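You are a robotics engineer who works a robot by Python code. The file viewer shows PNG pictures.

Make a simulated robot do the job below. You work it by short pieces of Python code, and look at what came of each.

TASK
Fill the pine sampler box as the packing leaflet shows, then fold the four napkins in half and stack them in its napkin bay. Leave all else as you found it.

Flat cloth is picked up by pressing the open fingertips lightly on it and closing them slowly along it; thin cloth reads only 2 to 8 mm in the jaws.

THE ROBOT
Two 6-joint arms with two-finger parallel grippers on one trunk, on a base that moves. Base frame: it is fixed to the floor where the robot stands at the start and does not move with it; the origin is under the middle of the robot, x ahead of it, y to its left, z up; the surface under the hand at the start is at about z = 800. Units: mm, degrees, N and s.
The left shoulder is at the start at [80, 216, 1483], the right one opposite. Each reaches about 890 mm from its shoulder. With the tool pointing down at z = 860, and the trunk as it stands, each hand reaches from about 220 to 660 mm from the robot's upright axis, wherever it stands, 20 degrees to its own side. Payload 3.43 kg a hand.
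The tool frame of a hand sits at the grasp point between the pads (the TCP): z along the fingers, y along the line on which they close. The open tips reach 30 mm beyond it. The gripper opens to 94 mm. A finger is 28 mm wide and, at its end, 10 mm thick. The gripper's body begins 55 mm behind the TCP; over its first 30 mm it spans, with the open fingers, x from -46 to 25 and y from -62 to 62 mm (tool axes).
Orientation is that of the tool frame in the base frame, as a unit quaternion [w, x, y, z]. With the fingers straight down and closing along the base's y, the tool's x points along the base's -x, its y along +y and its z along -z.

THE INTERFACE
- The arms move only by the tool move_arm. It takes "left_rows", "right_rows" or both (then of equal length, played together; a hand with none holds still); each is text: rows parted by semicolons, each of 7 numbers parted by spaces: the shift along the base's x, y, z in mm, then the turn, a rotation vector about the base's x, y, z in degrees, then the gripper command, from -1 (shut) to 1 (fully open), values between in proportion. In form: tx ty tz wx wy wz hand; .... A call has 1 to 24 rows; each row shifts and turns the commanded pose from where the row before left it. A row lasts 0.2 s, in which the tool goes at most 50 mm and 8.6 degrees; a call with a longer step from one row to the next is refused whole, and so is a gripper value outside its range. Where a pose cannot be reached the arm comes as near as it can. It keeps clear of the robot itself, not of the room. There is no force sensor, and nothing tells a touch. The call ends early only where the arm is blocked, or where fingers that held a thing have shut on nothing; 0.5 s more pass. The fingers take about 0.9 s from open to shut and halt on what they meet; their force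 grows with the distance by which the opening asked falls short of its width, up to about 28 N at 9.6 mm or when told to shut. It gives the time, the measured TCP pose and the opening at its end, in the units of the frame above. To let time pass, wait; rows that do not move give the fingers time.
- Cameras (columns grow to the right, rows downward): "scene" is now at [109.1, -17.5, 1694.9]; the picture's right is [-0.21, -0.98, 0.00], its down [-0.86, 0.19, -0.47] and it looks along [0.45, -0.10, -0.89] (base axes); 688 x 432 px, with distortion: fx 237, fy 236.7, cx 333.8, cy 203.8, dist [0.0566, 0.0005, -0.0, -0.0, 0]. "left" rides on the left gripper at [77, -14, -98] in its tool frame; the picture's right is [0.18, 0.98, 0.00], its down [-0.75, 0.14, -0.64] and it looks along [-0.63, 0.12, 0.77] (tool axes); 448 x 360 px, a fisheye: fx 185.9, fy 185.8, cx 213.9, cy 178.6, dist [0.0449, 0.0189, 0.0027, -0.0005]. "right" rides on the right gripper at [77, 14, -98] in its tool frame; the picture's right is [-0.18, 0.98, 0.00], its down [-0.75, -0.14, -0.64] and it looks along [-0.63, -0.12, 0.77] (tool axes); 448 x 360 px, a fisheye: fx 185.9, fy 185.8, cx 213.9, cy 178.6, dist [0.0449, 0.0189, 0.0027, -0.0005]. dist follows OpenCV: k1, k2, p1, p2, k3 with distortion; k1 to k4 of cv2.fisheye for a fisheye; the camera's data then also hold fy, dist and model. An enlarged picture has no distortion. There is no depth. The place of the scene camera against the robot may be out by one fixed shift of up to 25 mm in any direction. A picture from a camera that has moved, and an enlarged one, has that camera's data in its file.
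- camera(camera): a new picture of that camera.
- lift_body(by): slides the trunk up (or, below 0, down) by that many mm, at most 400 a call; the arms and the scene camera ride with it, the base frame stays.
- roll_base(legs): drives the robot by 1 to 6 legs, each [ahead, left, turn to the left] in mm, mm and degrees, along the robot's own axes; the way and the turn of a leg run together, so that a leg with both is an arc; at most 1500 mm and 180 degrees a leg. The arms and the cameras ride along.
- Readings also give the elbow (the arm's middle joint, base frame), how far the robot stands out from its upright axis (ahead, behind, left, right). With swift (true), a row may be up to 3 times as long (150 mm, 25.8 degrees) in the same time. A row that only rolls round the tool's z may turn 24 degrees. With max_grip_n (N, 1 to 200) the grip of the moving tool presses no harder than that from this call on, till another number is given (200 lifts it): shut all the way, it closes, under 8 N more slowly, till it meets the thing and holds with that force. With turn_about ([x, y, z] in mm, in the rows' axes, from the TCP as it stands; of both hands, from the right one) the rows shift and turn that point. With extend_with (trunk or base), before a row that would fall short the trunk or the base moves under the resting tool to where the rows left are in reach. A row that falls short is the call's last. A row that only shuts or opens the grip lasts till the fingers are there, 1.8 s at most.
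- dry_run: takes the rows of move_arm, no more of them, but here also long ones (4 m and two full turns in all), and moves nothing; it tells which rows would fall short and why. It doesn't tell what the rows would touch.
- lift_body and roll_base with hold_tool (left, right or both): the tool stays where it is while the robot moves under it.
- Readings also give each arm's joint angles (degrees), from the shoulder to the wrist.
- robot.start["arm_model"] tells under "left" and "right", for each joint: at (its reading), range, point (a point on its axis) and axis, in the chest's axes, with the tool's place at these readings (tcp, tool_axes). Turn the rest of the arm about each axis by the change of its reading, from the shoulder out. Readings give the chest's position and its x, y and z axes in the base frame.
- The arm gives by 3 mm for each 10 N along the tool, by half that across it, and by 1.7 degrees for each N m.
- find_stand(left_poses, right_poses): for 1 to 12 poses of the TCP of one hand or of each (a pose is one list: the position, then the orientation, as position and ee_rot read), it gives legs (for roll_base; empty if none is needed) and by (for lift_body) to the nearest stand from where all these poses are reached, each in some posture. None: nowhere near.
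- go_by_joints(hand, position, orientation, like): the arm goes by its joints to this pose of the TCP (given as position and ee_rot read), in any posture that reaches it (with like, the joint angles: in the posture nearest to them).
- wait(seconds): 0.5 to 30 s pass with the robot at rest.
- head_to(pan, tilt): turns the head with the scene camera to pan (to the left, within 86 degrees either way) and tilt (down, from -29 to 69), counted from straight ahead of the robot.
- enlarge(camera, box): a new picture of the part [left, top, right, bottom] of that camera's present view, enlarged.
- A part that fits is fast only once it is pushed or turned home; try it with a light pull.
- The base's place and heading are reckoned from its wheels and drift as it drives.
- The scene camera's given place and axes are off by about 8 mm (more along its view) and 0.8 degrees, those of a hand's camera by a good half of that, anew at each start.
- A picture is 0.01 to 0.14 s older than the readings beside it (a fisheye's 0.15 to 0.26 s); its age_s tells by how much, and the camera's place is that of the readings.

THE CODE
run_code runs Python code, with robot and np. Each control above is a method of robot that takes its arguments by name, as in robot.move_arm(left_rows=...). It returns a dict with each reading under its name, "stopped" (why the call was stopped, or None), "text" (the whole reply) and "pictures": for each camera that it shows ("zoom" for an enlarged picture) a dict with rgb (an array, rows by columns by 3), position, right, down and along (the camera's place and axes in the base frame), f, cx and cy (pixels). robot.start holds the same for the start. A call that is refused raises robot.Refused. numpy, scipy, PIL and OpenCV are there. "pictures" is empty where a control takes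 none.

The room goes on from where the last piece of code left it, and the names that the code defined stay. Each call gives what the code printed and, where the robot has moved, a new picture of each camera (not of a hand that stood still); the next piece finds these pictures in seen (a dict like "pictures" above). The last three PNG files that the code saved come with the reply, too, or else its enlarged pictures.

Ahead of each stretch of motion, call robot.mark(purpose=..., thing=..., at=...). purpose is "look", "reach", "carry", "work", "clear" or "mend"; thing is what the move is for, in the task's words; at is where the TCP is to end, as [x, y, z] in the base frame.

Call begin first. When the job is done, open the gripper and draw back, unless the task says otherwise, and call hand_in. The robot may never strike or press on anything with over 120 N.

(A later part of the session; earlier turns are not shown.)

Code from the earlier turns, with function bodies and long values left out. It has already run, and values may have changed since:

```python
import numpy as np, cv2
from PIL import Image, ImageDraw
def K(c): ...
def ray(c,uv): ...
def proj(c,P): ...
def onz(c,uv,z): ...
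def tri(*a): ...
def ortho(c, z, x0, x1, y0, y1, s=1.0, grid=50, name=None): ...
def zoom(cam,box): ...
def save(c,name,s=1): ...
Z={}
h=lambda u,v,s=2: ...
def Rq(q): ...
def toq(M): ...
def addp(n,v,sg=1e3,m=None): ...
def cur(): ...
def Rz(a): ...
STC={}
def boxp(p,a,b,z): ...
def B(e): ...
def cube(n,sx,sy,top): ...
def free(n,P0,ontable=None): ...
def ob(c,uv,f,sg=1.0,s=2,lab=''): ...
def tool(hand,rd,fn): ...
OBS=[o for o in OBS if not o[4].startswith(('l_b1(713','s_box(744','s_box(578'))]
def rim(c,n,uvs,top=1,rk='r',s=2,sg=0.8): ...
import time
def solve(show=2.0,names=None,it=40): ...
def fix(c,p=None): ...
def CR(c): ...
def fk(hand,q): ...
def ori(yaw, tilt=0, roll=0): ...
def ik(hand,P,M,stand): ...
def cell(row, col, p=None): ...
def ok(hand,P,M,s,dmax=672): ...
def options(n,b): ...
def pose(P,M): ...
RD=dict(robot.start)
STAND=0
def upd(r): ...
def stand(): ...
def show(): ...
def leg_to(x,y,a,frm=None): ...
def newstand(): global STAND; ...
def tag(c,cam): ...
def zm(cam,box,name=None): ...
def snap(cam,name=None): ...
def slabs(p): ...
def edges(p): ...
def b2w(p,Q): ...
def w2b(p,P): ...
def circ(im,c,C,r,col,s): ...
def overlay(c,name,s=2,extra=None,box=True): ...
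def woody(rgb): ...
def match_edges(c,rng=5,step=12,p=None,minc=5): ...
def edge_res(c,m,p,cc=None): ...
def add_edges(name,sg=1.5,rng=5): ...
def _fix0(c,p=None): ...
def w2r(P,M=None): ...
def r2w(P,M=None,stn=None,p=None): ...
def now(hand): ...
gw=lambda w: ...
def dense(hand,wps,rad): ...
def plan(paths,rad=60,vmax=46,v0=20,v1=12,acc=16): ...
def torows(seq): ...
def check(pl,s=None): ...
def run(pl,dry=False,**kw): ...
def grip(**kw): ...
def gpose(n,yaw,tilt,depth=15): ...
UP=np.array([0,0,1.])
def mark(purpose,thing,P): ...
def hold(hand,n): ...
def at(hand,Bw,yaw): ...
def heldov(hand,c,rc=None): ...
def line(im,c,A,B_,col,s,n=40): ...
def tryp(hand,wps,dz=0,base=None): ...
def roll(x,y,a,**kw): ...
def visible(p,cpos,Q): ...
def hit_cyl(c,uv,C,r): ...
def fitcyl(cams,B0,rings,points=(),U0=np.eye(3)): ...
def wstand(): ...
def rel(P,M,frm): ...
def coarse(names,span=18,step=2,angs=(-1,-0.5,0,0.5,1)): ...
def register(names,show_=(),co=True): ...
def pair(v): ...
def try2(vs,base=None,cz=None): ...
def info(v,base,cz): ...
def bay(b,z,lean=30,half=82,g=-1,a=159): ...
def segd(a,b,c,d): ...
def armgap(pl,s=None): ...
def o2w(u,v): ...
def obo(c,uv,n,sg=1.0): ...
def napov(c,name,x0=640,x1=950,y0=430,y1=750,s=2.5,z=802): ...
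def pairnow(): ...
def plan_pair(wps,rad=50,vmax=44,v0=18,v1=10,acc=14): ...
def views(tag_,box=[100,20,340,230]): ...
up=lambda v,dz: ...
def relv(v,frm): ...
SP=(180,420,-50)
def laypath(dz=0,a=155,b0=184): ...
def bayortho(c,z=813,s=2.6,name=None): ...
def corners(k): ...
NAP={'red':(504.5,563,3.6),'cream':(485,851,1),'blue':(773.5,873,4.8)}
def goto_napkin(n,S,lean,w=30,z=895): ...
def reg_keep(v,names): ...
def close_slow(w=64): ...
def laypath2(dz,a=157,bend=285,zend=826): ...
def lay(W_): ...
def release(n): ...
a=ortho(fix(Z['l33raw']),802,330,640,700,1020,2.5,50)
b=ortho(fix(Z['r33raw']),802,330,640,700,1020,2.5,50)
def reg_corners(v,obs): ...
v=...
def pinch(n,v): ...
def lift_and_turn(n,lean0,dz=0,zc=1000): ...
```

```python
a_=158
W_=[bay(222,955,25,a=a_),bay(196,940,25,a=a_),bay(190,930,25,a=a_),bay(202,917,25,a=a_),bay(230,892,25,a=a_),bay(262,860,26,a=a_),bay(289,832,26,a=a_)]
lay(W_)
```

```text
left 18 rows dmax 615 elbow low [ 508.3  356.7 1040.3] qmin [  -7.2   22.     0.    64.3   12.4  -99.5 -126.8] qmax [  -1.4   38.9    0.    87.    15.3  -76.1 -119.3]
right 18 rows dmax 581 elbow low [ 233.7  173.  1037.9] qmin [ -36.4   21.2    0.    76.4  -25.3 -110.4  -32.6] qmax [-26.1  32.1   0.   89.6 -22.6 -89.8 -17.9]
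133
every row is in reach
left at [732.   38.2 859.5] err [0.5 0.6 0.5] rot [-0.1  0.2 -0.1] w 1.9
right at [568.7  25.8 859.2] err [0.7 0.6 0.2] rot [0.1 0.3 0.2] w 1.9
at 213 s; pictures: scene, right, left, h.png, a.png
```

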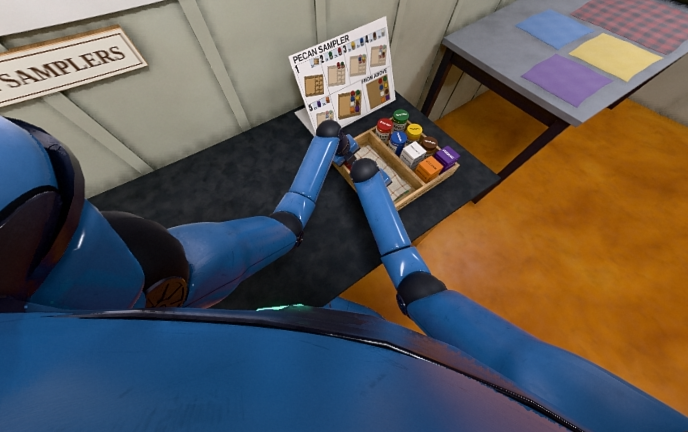

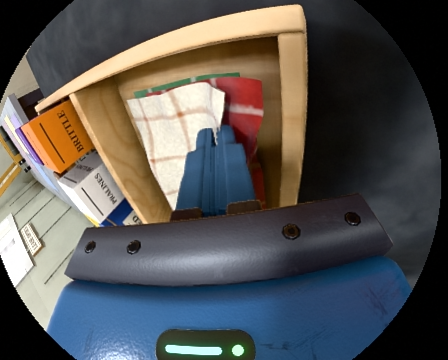

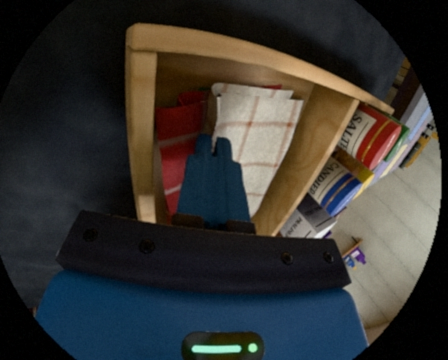

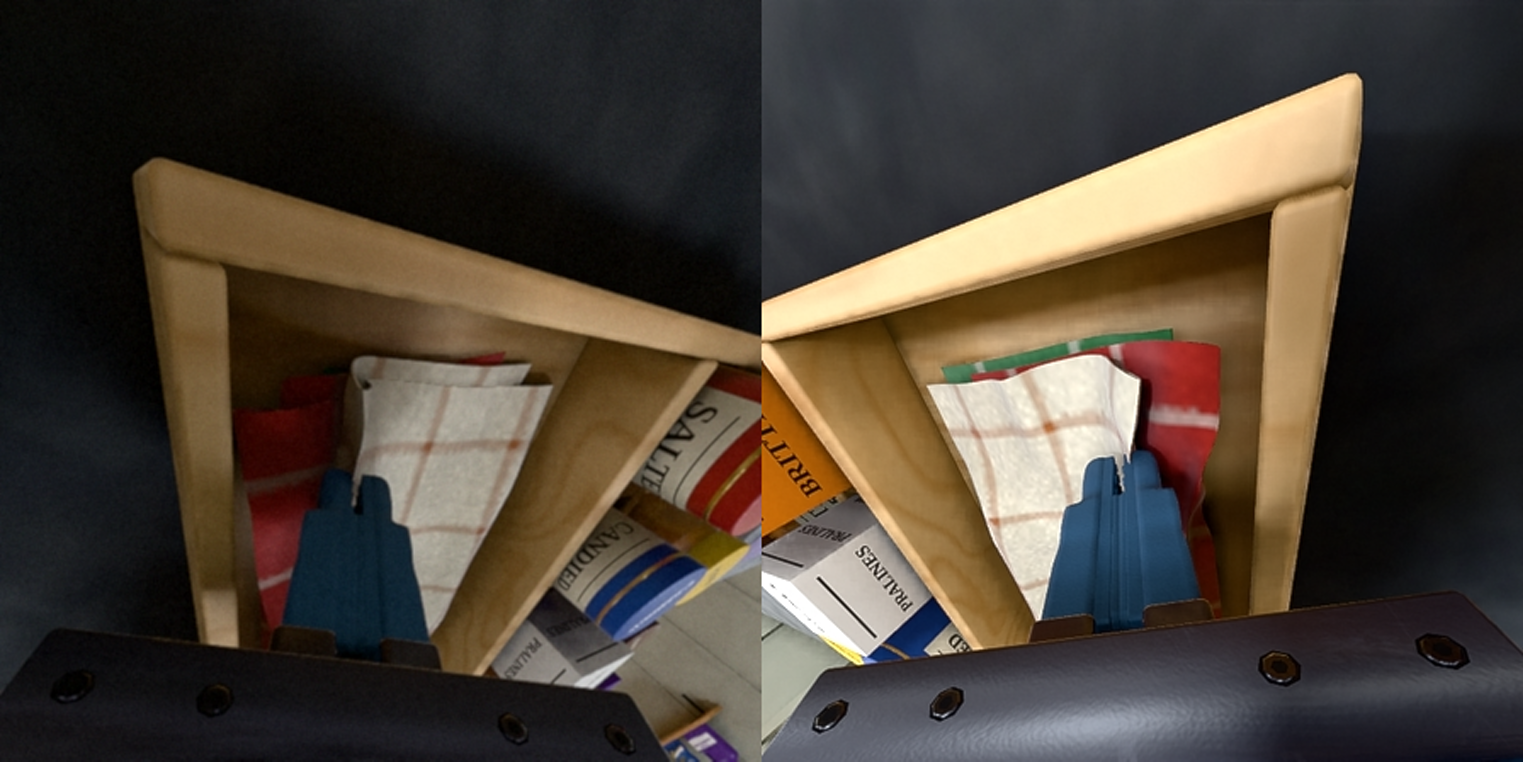

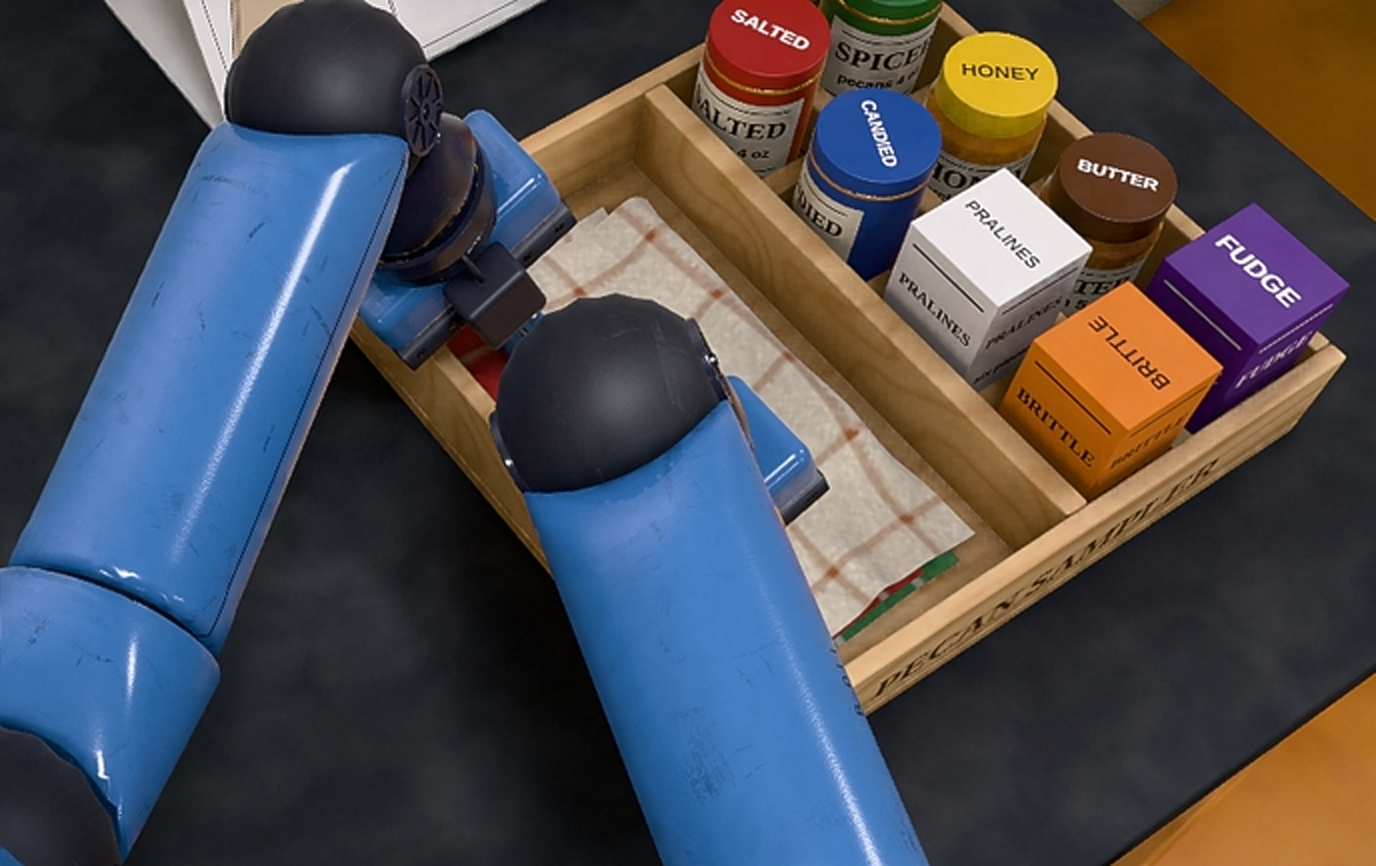

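```python
run(plan_pair([bay(295,832,20,a=a_)],vmax=12,v0=6,v1=5,acc=6))
def release(n,w=18):
    v=pairnow();b=w2b(cur(),v[:3]);g=gw(w);vo=bay(b[1]+65*np.tan(np.radians(v[4]-2)),v[2]+65,v[4],g=g,a=b[0])
    mark('clear',n+' napkin',np.array(vo[:3])+28*UP);grip(left=g,right=g)
    pl=plan_pair([vo],vmax=25,v0=8,v1=14,acc=8);run(pl);time.sleep(1.0);views('y',[150,30,280,160])
    Image.fromarray(np.hstack([bayortho(snap('left'),819),bayortho(snap('right'),819)])).save('b.png')
release('cream')
```

```text
left at [731.4  41.  860.2] err [0.2 0.3 0. ] rot [ 0.3 -0.   0.2] w 1.9
right at [568.1  28.8 860.6] err [0.4 0.5 0.4] rot [-0.2  0.1 -0.1] w 1.9
{'left': 18.0, 'right': 18.0}
left at [730.1  61.9 924.5] err [ 0.2 -0.1 -0.9] rot [ 0.  -0.3  0.2] w 18.0
right at [566.7  48.8 925.7] err [ 0.3 -0.8  0.3] rot [ 0.2 -0.3 -0. ] w 18.0
at 217 s; pictures: scene, right, left, h.png, b.png
```

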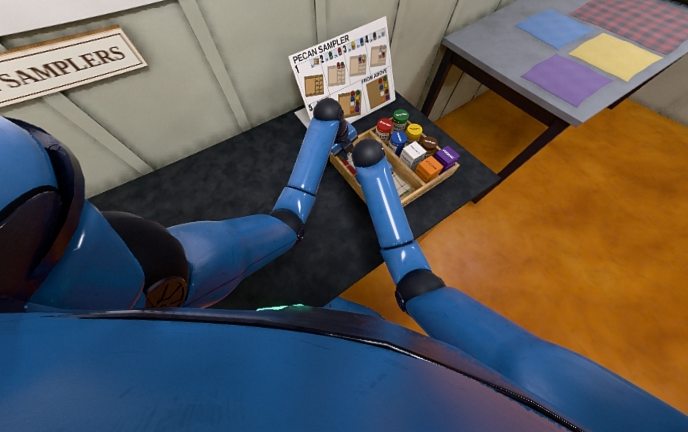

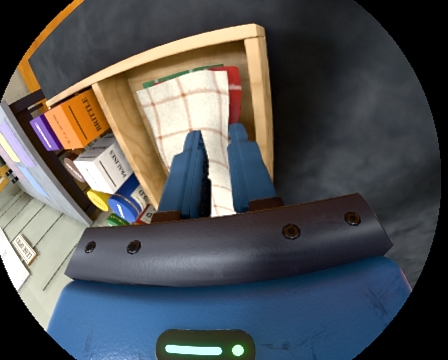

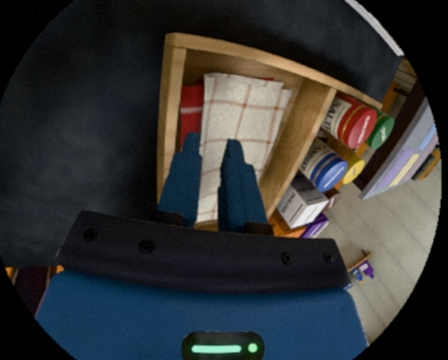

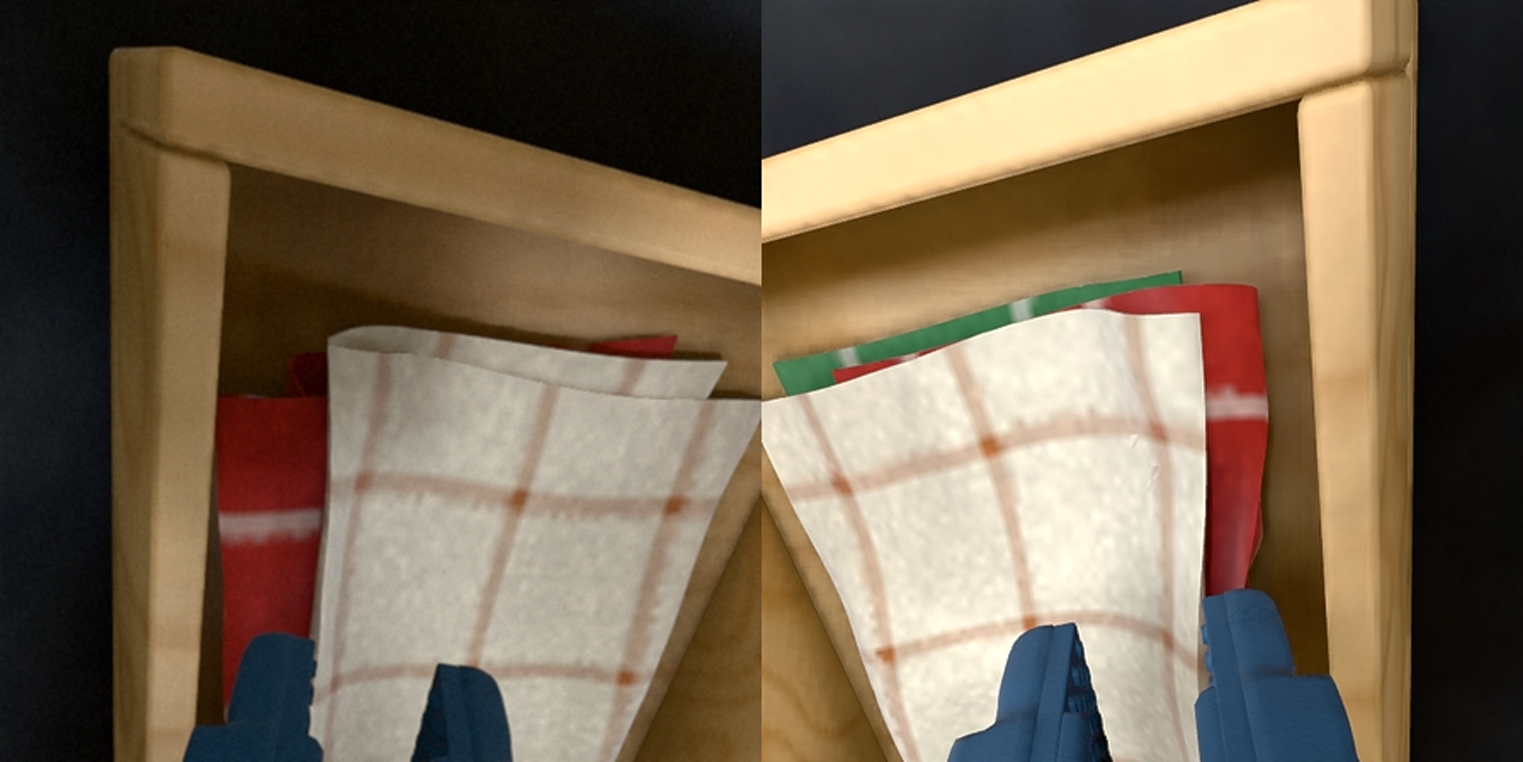

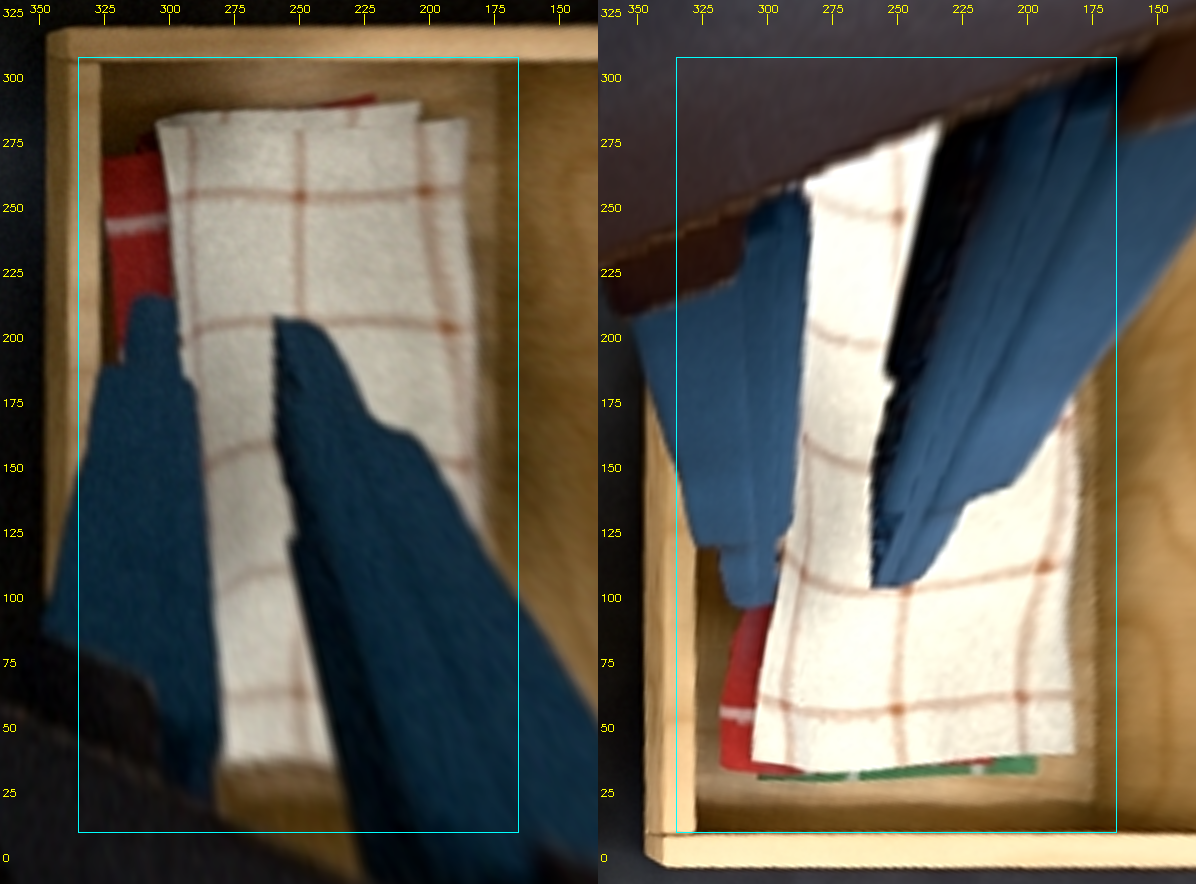

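```python
save(zm('scene',[345,135,425,210]),'a.png',2)
a=zm('left',[235,70,310,190]);b=zm('right',[125,70,200,190])
Image.fromarray(cv2.resize(np.hstack([a['rgb'],b['rgb']]),None,fx=1.7,fy=1.7,interpolation=cv2.INTER_CUBIC)).save('b.png')
```

```text
at 217 s; pictures: a.png, b.png
```

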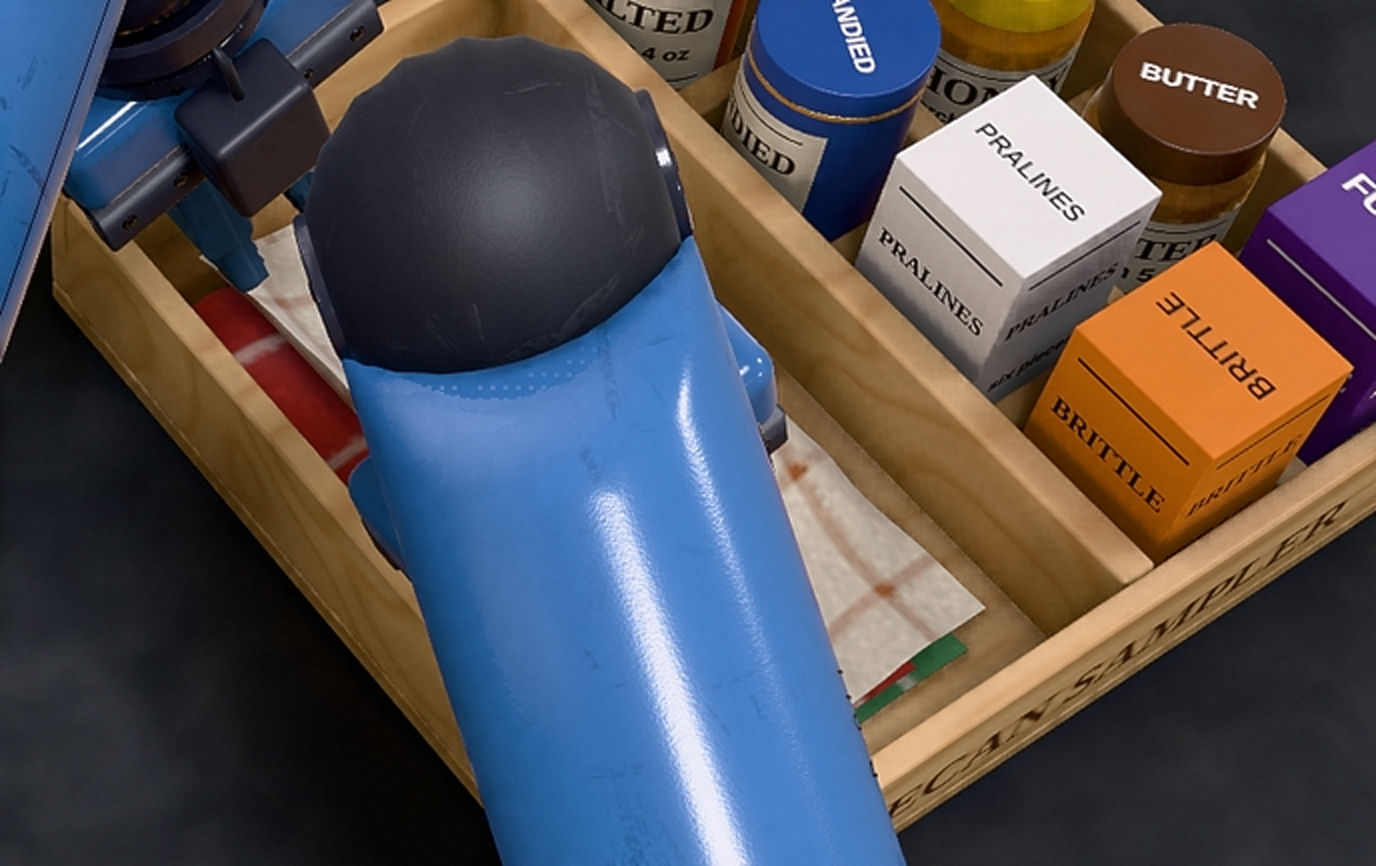

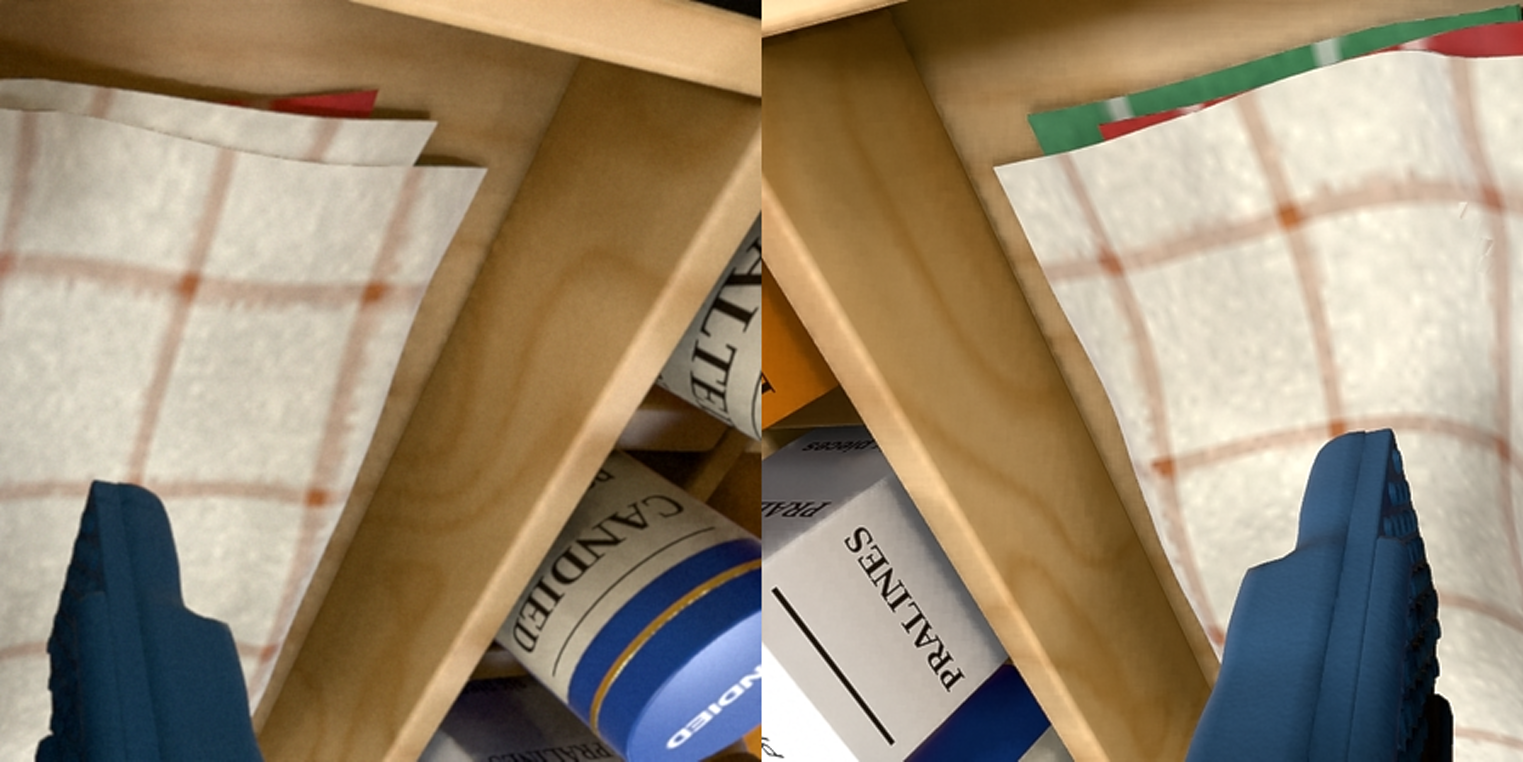

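```python
NAP['blue']=(745,870,4.8)
goto_napkin('blue',(168,700,10),5,w=64,z=920)
snap('left','l35raw');snap('right','r35raw')
a=ortho(fix(Z['l35raw']),802,620,930,710,1030,2.5,50);b=ortho(fix(Z['r35raw']),802,620,930,710,1030,2.5,50);Image.fromarray(np.hstack([a,b])).save('a.png')
save(zm('scene',[560,220,688,360],'s35a'),'b.png',2)
```

```text
left 8 rows dmax 550 elbow low [ 511.9  353.5 1043. ] qmin [  -7.3   23.     0.    85.6   -0.2 -108.7 -123.6] qmax [ -1.3  28.2   0.   87.9  11.3 -93.5 -88. ]
right 8 rows dmax 570 elbow low [ 241.6  172.  1041.9] qmin [ -36.7   22.6    0.    79.7  -19.4 -106.9  -63.1] qmax [ -22.5   31.6    0.    89.    -2.4 -103.7  -21.6]
135
every row is in reach
left at [707.   67.  950.4] err [ 0.1 -0.5  0.5] rot [-0.   0.4 -0.3] w 63.8
right at [575.3 -29.9 949.4] err [ 0.3  0.3 -0.5] rot [ 0.1  0.  -0. ] w 64.1
STOPPED stopped in leg 1: the robot was blocked (the scanner: something stands in the base's way); the commanded pose is now the measured one
clock: 222.8
left_position: [739.1, 136.4, 950.3]
left_ee_rot: [0.04, 0.935, 0.351, 0.011]
left_gripper_width: 63.8
left_joint angles: [-7.4, 28.4, 0.0, 85.2, 0.2, -108.8, -88.2]
left_elbow: [534.0, 386.0, 1061.0]
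right_position: [616.1, 27.9, 949.2]
right_ee_rot: [0.015, -0.353, 0.935, -0.041]
right_gripper_width: 64.1
right_joint angles: [-22.3, 31.5, 0.0, 79.8, -2.5, -106.9, -63.1]
right_elbow: [315.0, 152.0, 1073.0]
trunk travel left (down, up): [-694.0, 146.0]
robot x, y, heading: [202.3, 441.5, -43.5]
stands out: [650.0, 410.0, 340.0, 380.0]
chest position: [198.3, 442.3, 1362.3]
chest axes: [[0.729, -0.6846, -0.0003], [0.6846, 0.729, -0.0001], [0.0002, -0.0001, 1.0]]
head pan, tilt: [18.0, 62.1]
stopped in leg 1: the robot was blocked (the scanner: something stands in the base's way); the commanded pose is now the measured one
[202.3, 441.5, -43.5]
at 223 s; pictures: scene, right, left, a.png, b.png
```

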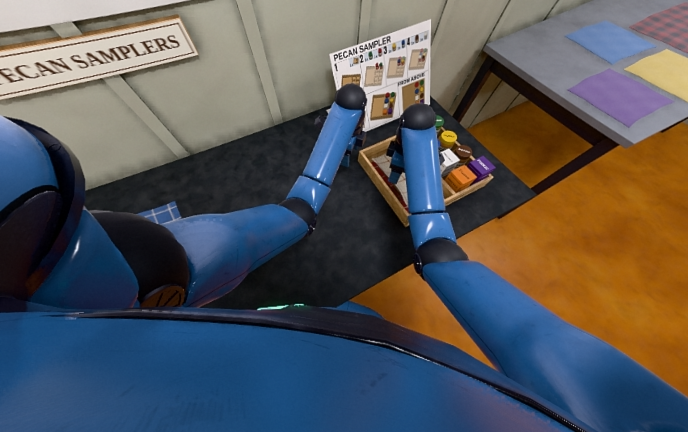

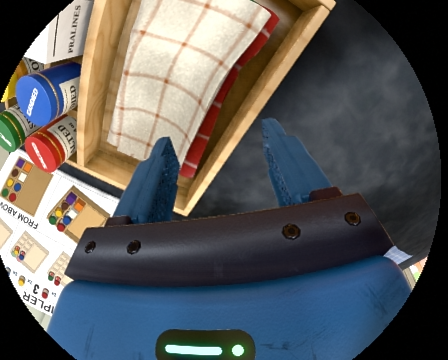

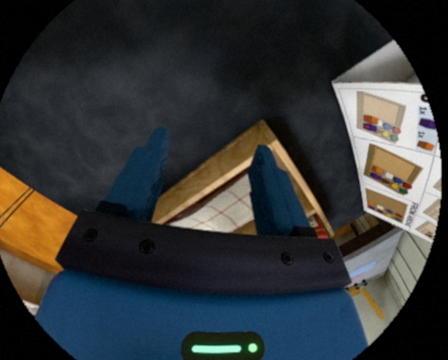

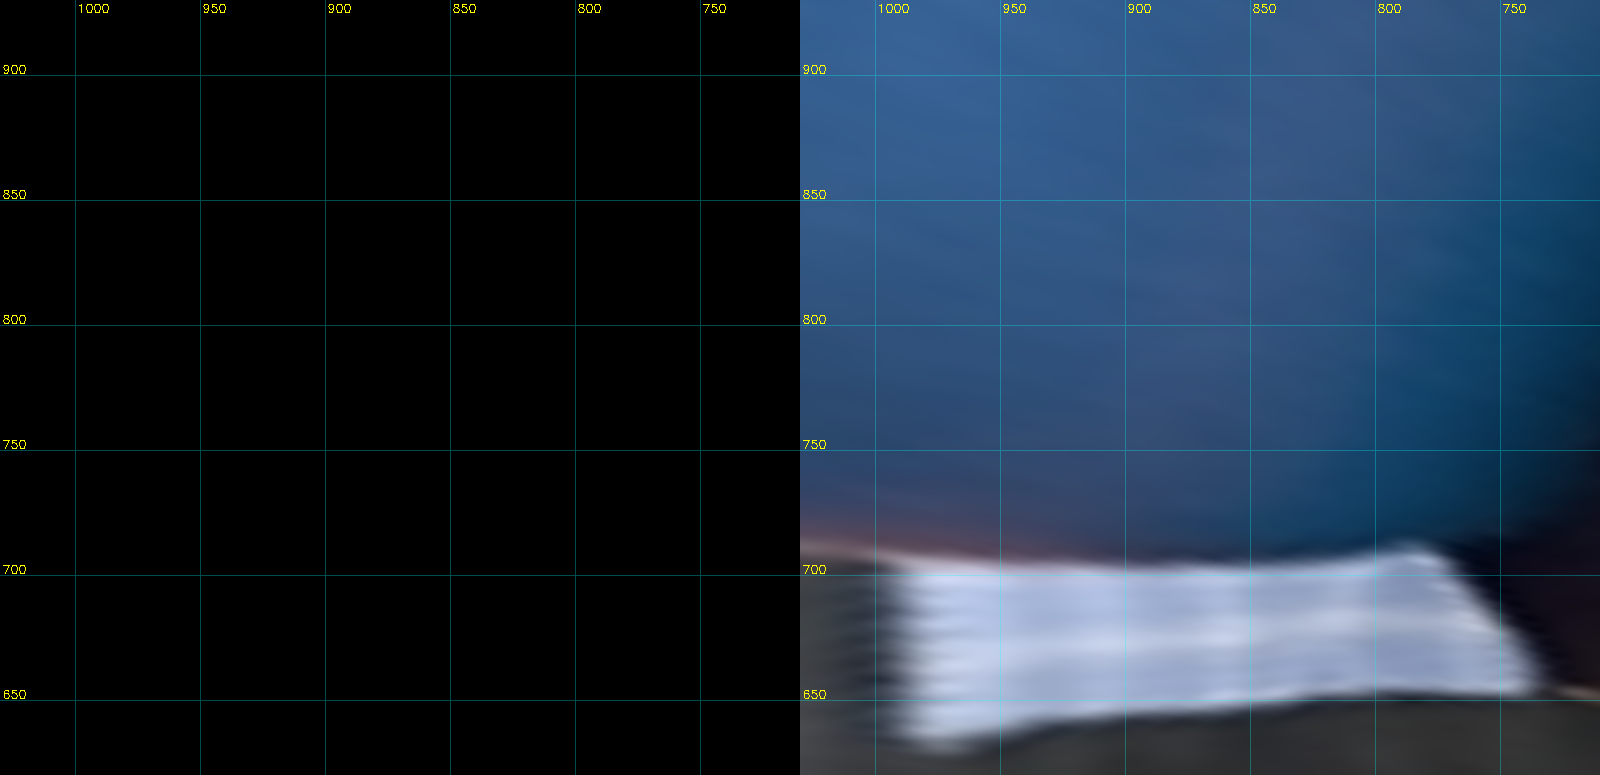

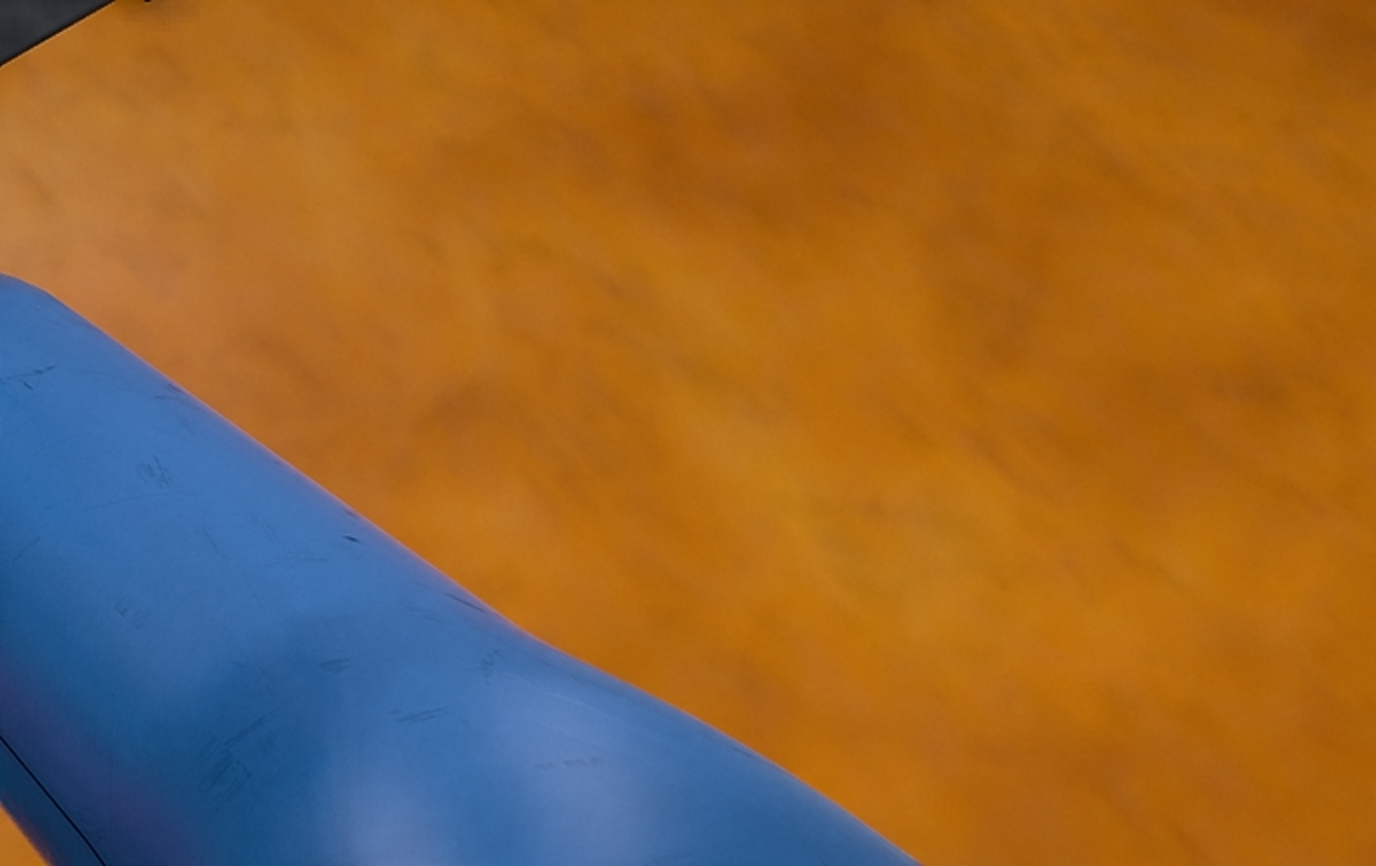

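```python
import inspect
print(wstand())
print({k:v for k,v in RD.items() if k not in('text','pictures')})
```

```text
(np.float64(210.4796375860337), np.float64(448.4692548586381), np.float64(-42.06803336604715), 1362.3)
{'stopped': "stopped in leg 1: the robot was blocked (the scanner: something stands in the base's way); the commanded pose is now the measured one", 'clock': 222.8, 'left_position': [739.1, 136.4, 950.3], 'left_ee_rot': [0.04, 0.935, 0.351, 0.011], 'left_gripper_width': 63.8, 'left_joint angles': [-7.4, 28.4, 0.0, 85.2, 0.2, -108.8, -88.2], 'left_elbow': [534.0, 386.0, 1061.0], 'right_position': [616.1, 27.9, 949.2], 'right_ee_rot': [0.015, -0.353, 0.935, -0.041], 'right_gripper_width': 64.1, 'right_joint angles': [-22.3, 31.5, 0.0, 79.8, -2.5, -106.9, -63.1], 'right_elbow': [315.0, 152.0, 1073.0], 'trunk travel left (down, up)': [-694.0, 146.0], 'robot x, y, heading': [202.3, 441.5, -43.5], 'stands out': [650.0, 410.0, 340.0, 380.0], 'chest position': [198.3, 442.3, 1362.3], 'chest axes': [[0.729, -0.6846, -0.0003], [0.6846, 0.729, -0.0001], [0.0002, -0.0001, 1.0]], 'head pan, tilt': [18.0, 62.1], 'arm_model': {'left': {'at': [-17.01, 20.14, 0.0, 93.1, -0.01, -113.23, 17.02], 'range': [[-107.0, 107.0], [-66.0, 124.0], [0.0, 0.0], [2.0, 147.0], [-164.0, 164.0], [-115.0, 115.0], [-172.0, 172.0]], 'point': [[79.6, 215.7, 102.1], [79.6, 215.7, 0.2], [115.5, 204.8, -101.9], [232.3, 169.0, -327.3], [335.5, 137.4, -321.2], [525.2, 79.4, -235.9], [525.3, 79.4, -305.9]], 'axis': [[-0.0002, 0.0001, 1.0], [-0.2926, -0.9562, 0.0], [0.0, 0.0, 0.0], [-0.2926, -0.9562, 0.0], [-0.8786, 0.2688, -0.3947], [-0.2925, -0.9563, -0.0001], [-0.0003, 0.0, 1.0]], 'slides': [False, False, False, False, False, False, False], 'tcp': [525.3, 79.4, -440.9], 'tool_axes': [[-1.0, -0.0002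, -0.0003], [-0.0002, 1.0, 0.0], [0.0003, 0.0, -1.0]]}, 'right': {'at': [22.06, 16.71, 0.0, 81.6, 0.0, -98.31, -22.02], 'range': [[-107.0, 107.0], [-66.0, 124.0], [0.0, 0.0], [2.0, 147.0], [-164.0, 164.0], [-115.0, 115.0], [-172.0, 172.0]], 'point': [[79.6, -215.5, 102.1], [79.6, -215.5, 0.2], [108.6, -227.3, -103.9], [209.2, -268.0, -336.2], [307.3, -307.8, -358.1], [505.3, -388.1, -326.8], [505.4, -388.1, -396.8]], 'axis': [[0.0002, -0.0001, -1.0], [-0.3756, -0.9268, 0.0], [0.0, 0.0, 0.0], [-0.3756, -0.9268, 0.0], [0.917, -0.3717, 0.1449], [-0.3756, -0.9268, -0.0001], [0.0004, 0.0, -1.0]], 'slides': [False, False, False, False, False, False, False], 'tcp': [505.4, -388.1, -531.8], 'tool_axes': [[-1.0, 0.0008, -0.0004], [0.0008, 1.0, 0.0], [0.0004, 0.0, -1.0]]}}, "left joints allow a turn about the tool's z of": [80.0, -260.0], "right joints allow a turn about the tool's z of": [230.0, -110.0], 'stopped in leg 1': "the robot was blocked (the scanner: something stands in the base's way); the commanded pose is now the measured one"}
at 223 s; pictures: none, as the robot has not moved
```

```python
print(STAND, pairnow())
c=snap('scene'); Image.fromarray(c['rgb']).resize((1376,864),Image.BICUBIC).save('a.png')
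```

```text
12 [696.2  99.2 919.9 -47.1   4.9  81.9   0.4]
at 223 s; pictures: a.png
```

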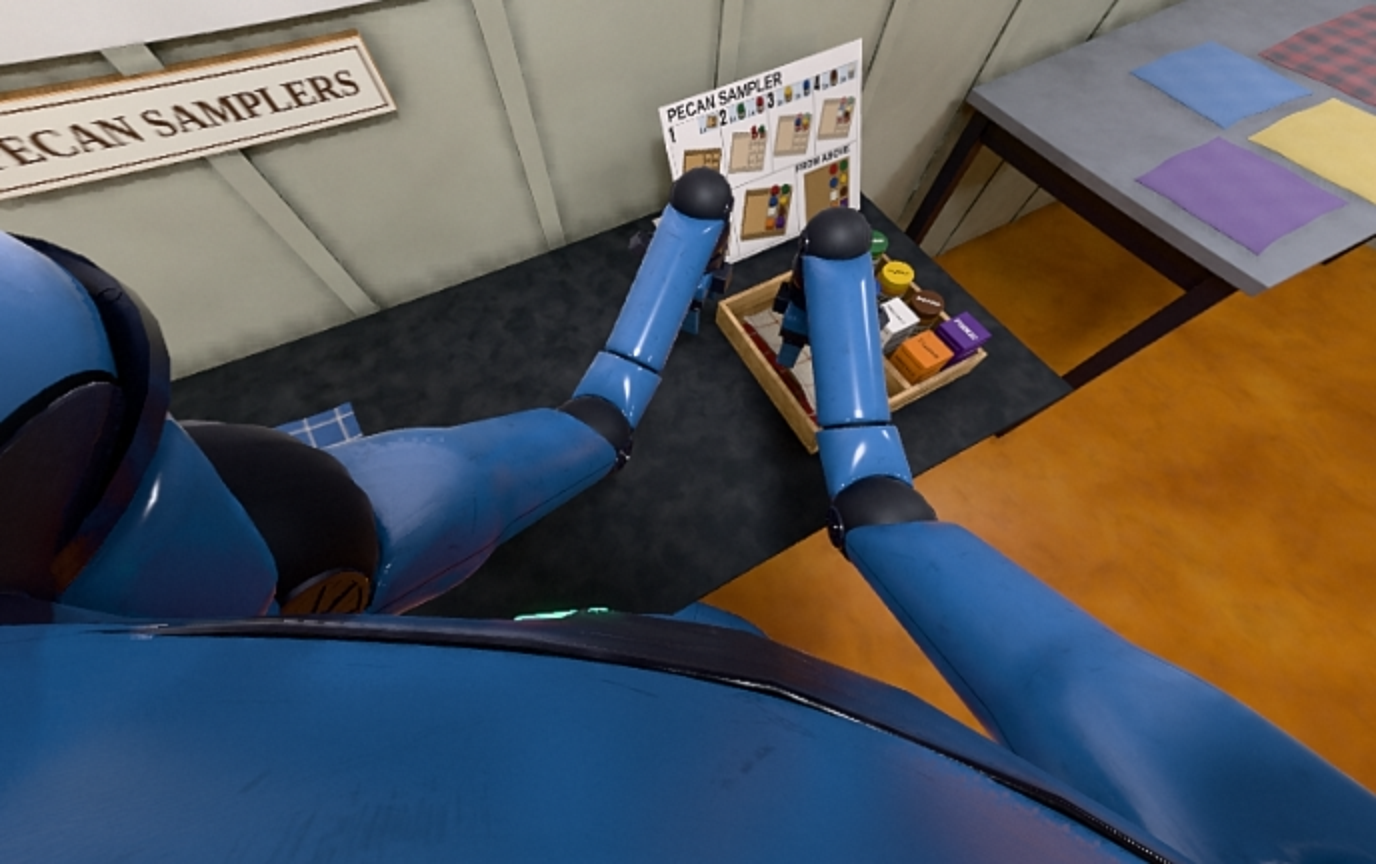

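```python
p=cur()
for k,v in STC.items(): print(k,v.round(0),round(p[f'st{k}_x'],1),round(p[f'st{k}_y'],1),round(p[f'st{k}_a'],1))
print(NAP, SP)
print([ (k,round(v,1)) for k,v in p.items() if k.startswith('kb')])
```

```text
1 [193. 109.   0.] 2.0 1.4 0.1
2 [135.  69.   0.] 1.4 2.2 0.1
3 [196. 204.   0.] 1.1 3.7 0.2
4 [190. 489.   0.] -1.0 7.0 0.4
5 [121.  38.   0.] 4.8 0.5 0.6
6 [170. 524.   0.] 0.4 4.8 1.0
7 [184. 422.   0.] 3.2 2.7 0.7
8 [  8. 475.   0.] 0.3 0.8 1.5
9 [178. 417.   0.] 3.9 4.2 1.2
10 [  4. 729.   0.] -4.7 4.8 1.7
11 [186. 411.   0.] 8.9 6.6 1.4
12 [202. 442.   0.] 8.2 7.0 1.4
{'red': (504.5, 563, 3.6), 'cream': (485, 851, 1), 'blue': (745, 870, 4.8)} (180, 420, -50)
[('kbFLx', np.float64(884.3)), ('kbFLy', np.float64(1010.3)), ('kbFRx', np.float64(906.9)), ('kbFRy', np.float64(762.0)), ('kbNRx', np.float64(653.7)), ('kbNRy', np.float64(742.3)), ('kbNLx', np.float64(632.5)), ('kbNLy', np.float64(990.7))]
at 223 s; pictures: none, as the robot has not moved
```

```python
def legs_for(wps):
    p=cur();da=p[f'st{STAND}_a'];frm=list(RD['robot x, y, heading']);L=[]
    for x,y,a in wps:
        P,_=w2r([x,y,0]);L.append(leg_to(P[0],P[1],a-da,frm));frm=[P[0],P[1],a-da]
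    return L
def trace(L,frm):
    x,y,a=frm[:3];out=[]
    for ah,le,t in L:
        for i in range(20):
            d=Rz(a+t/40)@[ah/20,le/20,0];x+=d[0];y+=d[1];a+=t/20;out.append((x,y,a,383-0.072*y-x))
    return np.array(out)
def roll2(wps):
    old=STAND;p=cur();r=upd(robot.roll_base(legs=legs_for(wps)))
    newstand();cen=STC[STAND];Pw,_=r2w(cen,None,old)
    addp(f'st{STAND}_x',Pw[0]-cen[0],15);addp(f'st{STAND}_y',Pw[1]-cen[1],15);addp(f'st{STAND}_a',p[f'st{old}_a'],1.5);print(RD['robot x, y, heading'])
    return r
for B in [(160,700,10),(150,700,10),(140,720,10)]:
    print(B,try2([[773.5,873,830,4.8,0,82,1],[773.5,873,799,4.8,0,82,1]],base=B))
for wps in ([(155,560,-18),(160,700,10)],[(160,700,10)],[(150,700,10)]):
    L=legs_for(wps);T=trace(L,wstand());print(np.round(L,1),T[::4].round(0),T[:,3].min())
```

```text
(160, 700, 10) every row is in reach
(150, 700, 10) every row is in reach
(140, 720, 10) every row is in reach
[[-104.6   69.3   24.1]
 [  -4.8  141.4   28. ]] [[209. 455. -41. 141.]
 [201. 478. -36. 147.]
 [191. 502. -31. 156.]
 [180. 524. -26. 166.]
 [166. 545. -22. 178.]
 [157. 567. -17. 185.]
 [163. 595. -11. 178.]
 [166. 623.  -5. 172.]
 [166. 651.   0. 170.]
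 [164. 679.   6. 170.]] 141.41978609601495
[[-122.2  235.8   52.1]] [[214. 461. -39. 136.]
 [220. 514. -29. 126.]
 [217. 567. -19. 126.]
 [204. 618.  -8. 135.]
 [182. 667.   2. 153.]] 124.60471327603383
[[-132.1  233.    52.1]] [[213. 462. -39. 137.]
 [217. 515. -29. 128.]
 [212. 568. -19. 130.]
 [197. 620.  -8. 141.]
 [173. 667.   2. 162.]] 127.91339627184112
at 223 s; pictures: scene
```

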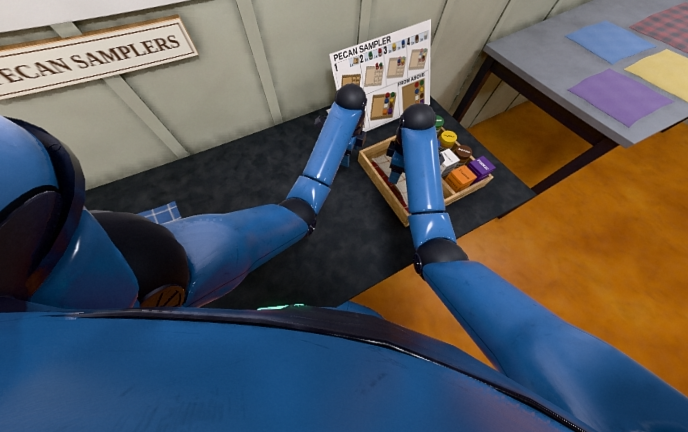

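```python
wps=[(145,550,-20),(152,700,10)]
print(trace(legs_for(wps),wstand())[::4].round(0))
mark('reach','blue napkin',np.array([730,870,950]))
r=roll2(wps);print(r.get('stopped'));time.sleep(0.8)
print(wstand(),pairnow())
snap('left','l13');snap('right','r13');snap('scene','s13')
Image.fromarray(np.hstack([ortho(fix(Z[k]),802,600,930,710,1030,2.5,50) for k in ('l13','r13')])).save('a.png')
```

```text
[[208. 454. -41. 142.]
 [198. 476. -37. 151.]
 [186. 497. -32. 161.]
 [172. 517. -28. 173.]
 [157. 536. -23. 187.]
 [147. 557. -19. 196.]
 [154. 587. -13. 187.]
 [158. 617.  -7. 181.]
 [159. 647.  -1. 178.]
 [156. 678.   5. 178.]]
[146.5, 690.9, 7.6]
None
(np.float64(148.46457502469488), np.float64(696.396929827596), np.float64(9.031966633952852), 1362.3) [729.8 855.8 919.8   3.6   4.9  81.9   0.4]
at 226 s; pictures: scene, right, left, a.png
```

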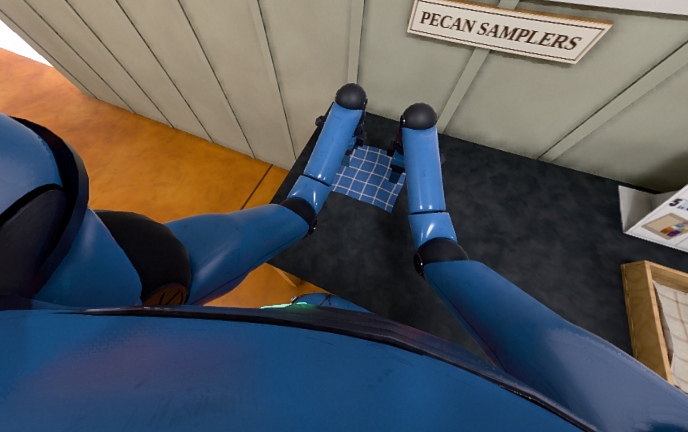

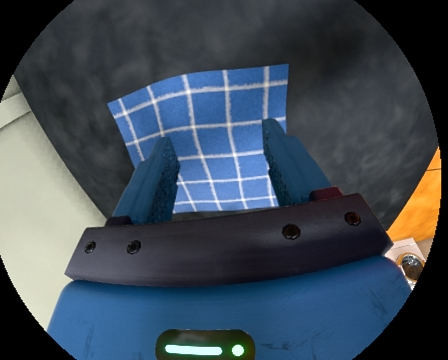

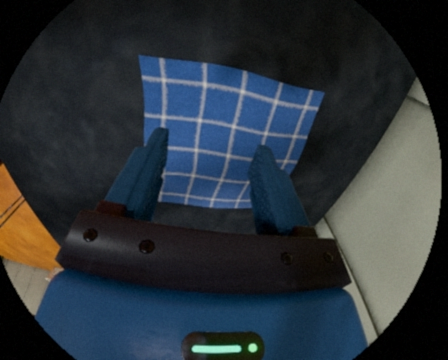

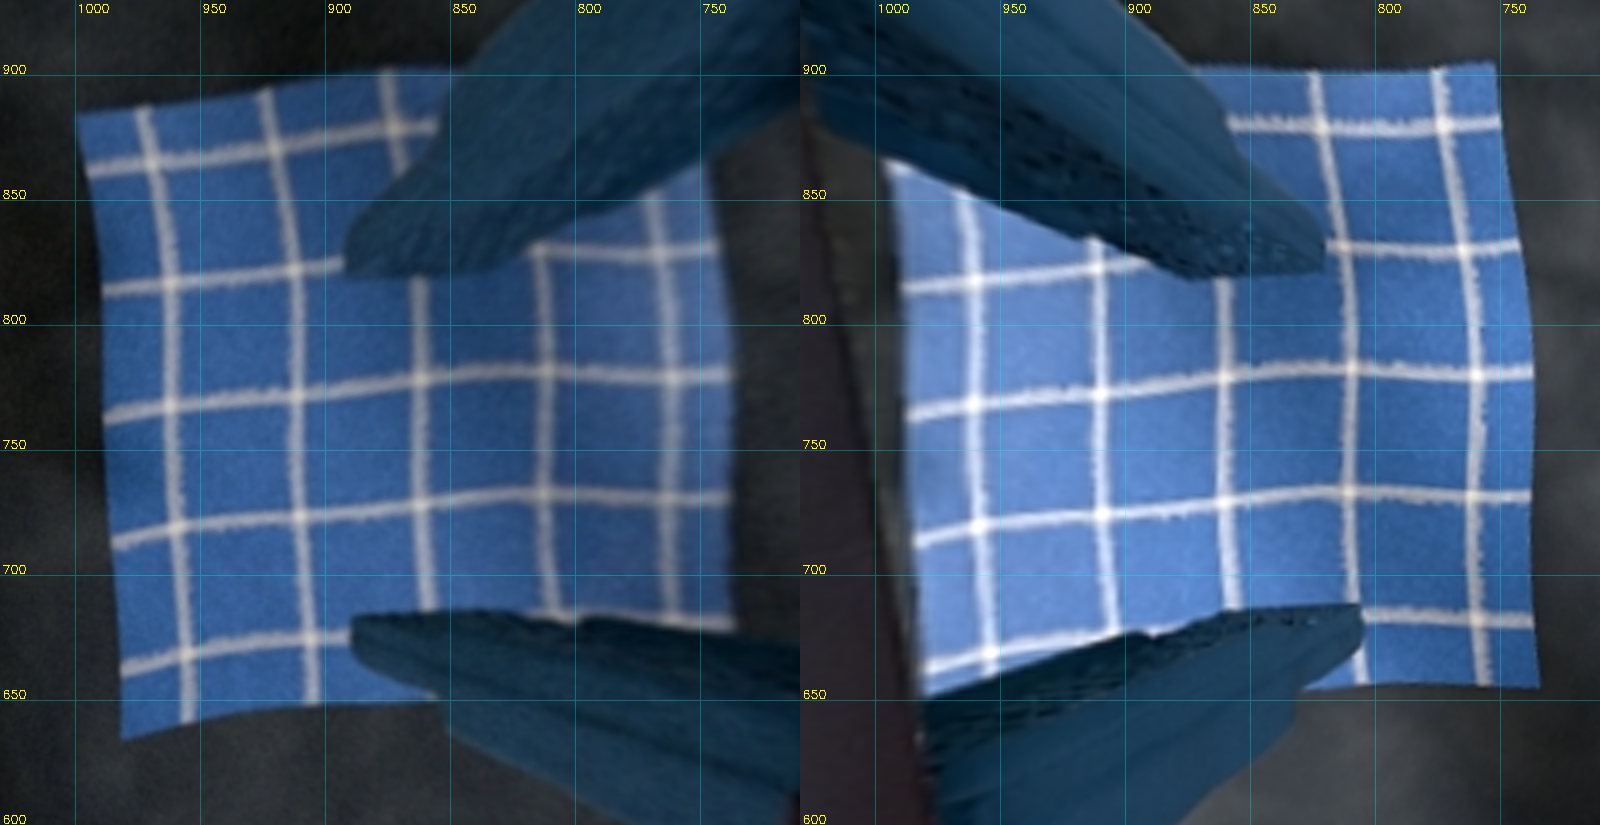

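```python
v=reg_corners([775.5,862,799.0,3.8,0,82,gw(64)],[(Z['l13'],'bFL',(884,999.6)),(Z['l13'],'bNL',(633.6,981.2)),(Z['r13'],'bFR',(905.2,752.4)),(Z['r13'],'bNR',(654.8,734))]) if isinstance(OBS[-1][0],dict) else None
print(type(OBS[-1][0]),v)
print(wstand())
print(try2([up(v,30),v]))
```

```text
it 1 rms 0.6911344757943694 extra 0.3973095085998349 t 3.8028523921966553
st13_x=2.13±1.80, st13_y=12.82±4.03, st13_a=1.63±0.37
<class 'dict'> [np.float64(775.0932443907247), np.float64(871.4753182077458), np.float64(798.9999999999999), np.float64(3.9971321259842814), 0, 82, 0.36170212765957444]
(np.float64(148.6313043301122), np.float64(703.7158514704529), np.float64(9.229098759937134), 1362.3)
every row is in reach
at 226 s; pictures: scene
```

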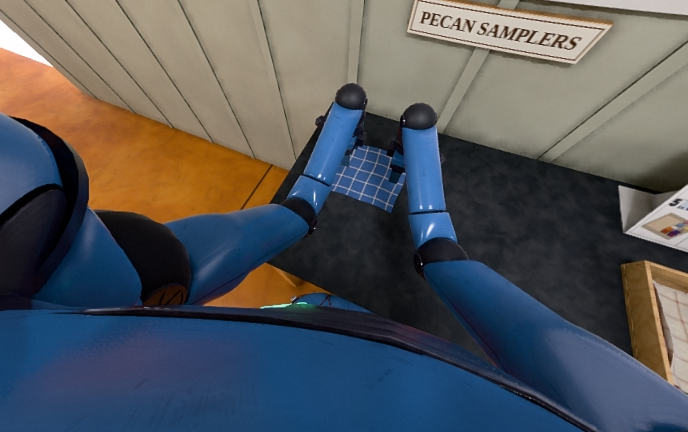

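```python
mark('reach','blue napkin',np.array(v[:3])+30*UP)
pinch('blue',v)
```

```text
left 8 rows dmax 664 elbow low [ 402.7  916.5 1061.6] qmin [  -7.2   28.5    0.    40.3   -0.  -108.7  -88.5] qmax [ -6.8  41.5   0.   85.    0.3 -81.8 -88.3]
right 8 rows dmax 677 elbow low [ 446.4  598.7 1073.5] qmin [ -22.4   31.7    0.    28.4   -2.4 -106.7  -65.1] qmax [-19.6  47.7   0.   79.4   0.  -76.1 -63. ]
left at [768.7 952.7 831.3] err [-0.7 -0.5  2.3] rot [ 0.  -0.2  0.1] w 63.8
right at [781.  788.7 831.3] err [ 0.2 -0.9  2.3] rot [ 0.2 -0.1 -0.1] w 64.1
1.9 1.9 [772.4, 922.1, 831.2] [779.9, 758.5, 831.3]
at 233 s; pictures: scene, right, left, a.png, b.png
```

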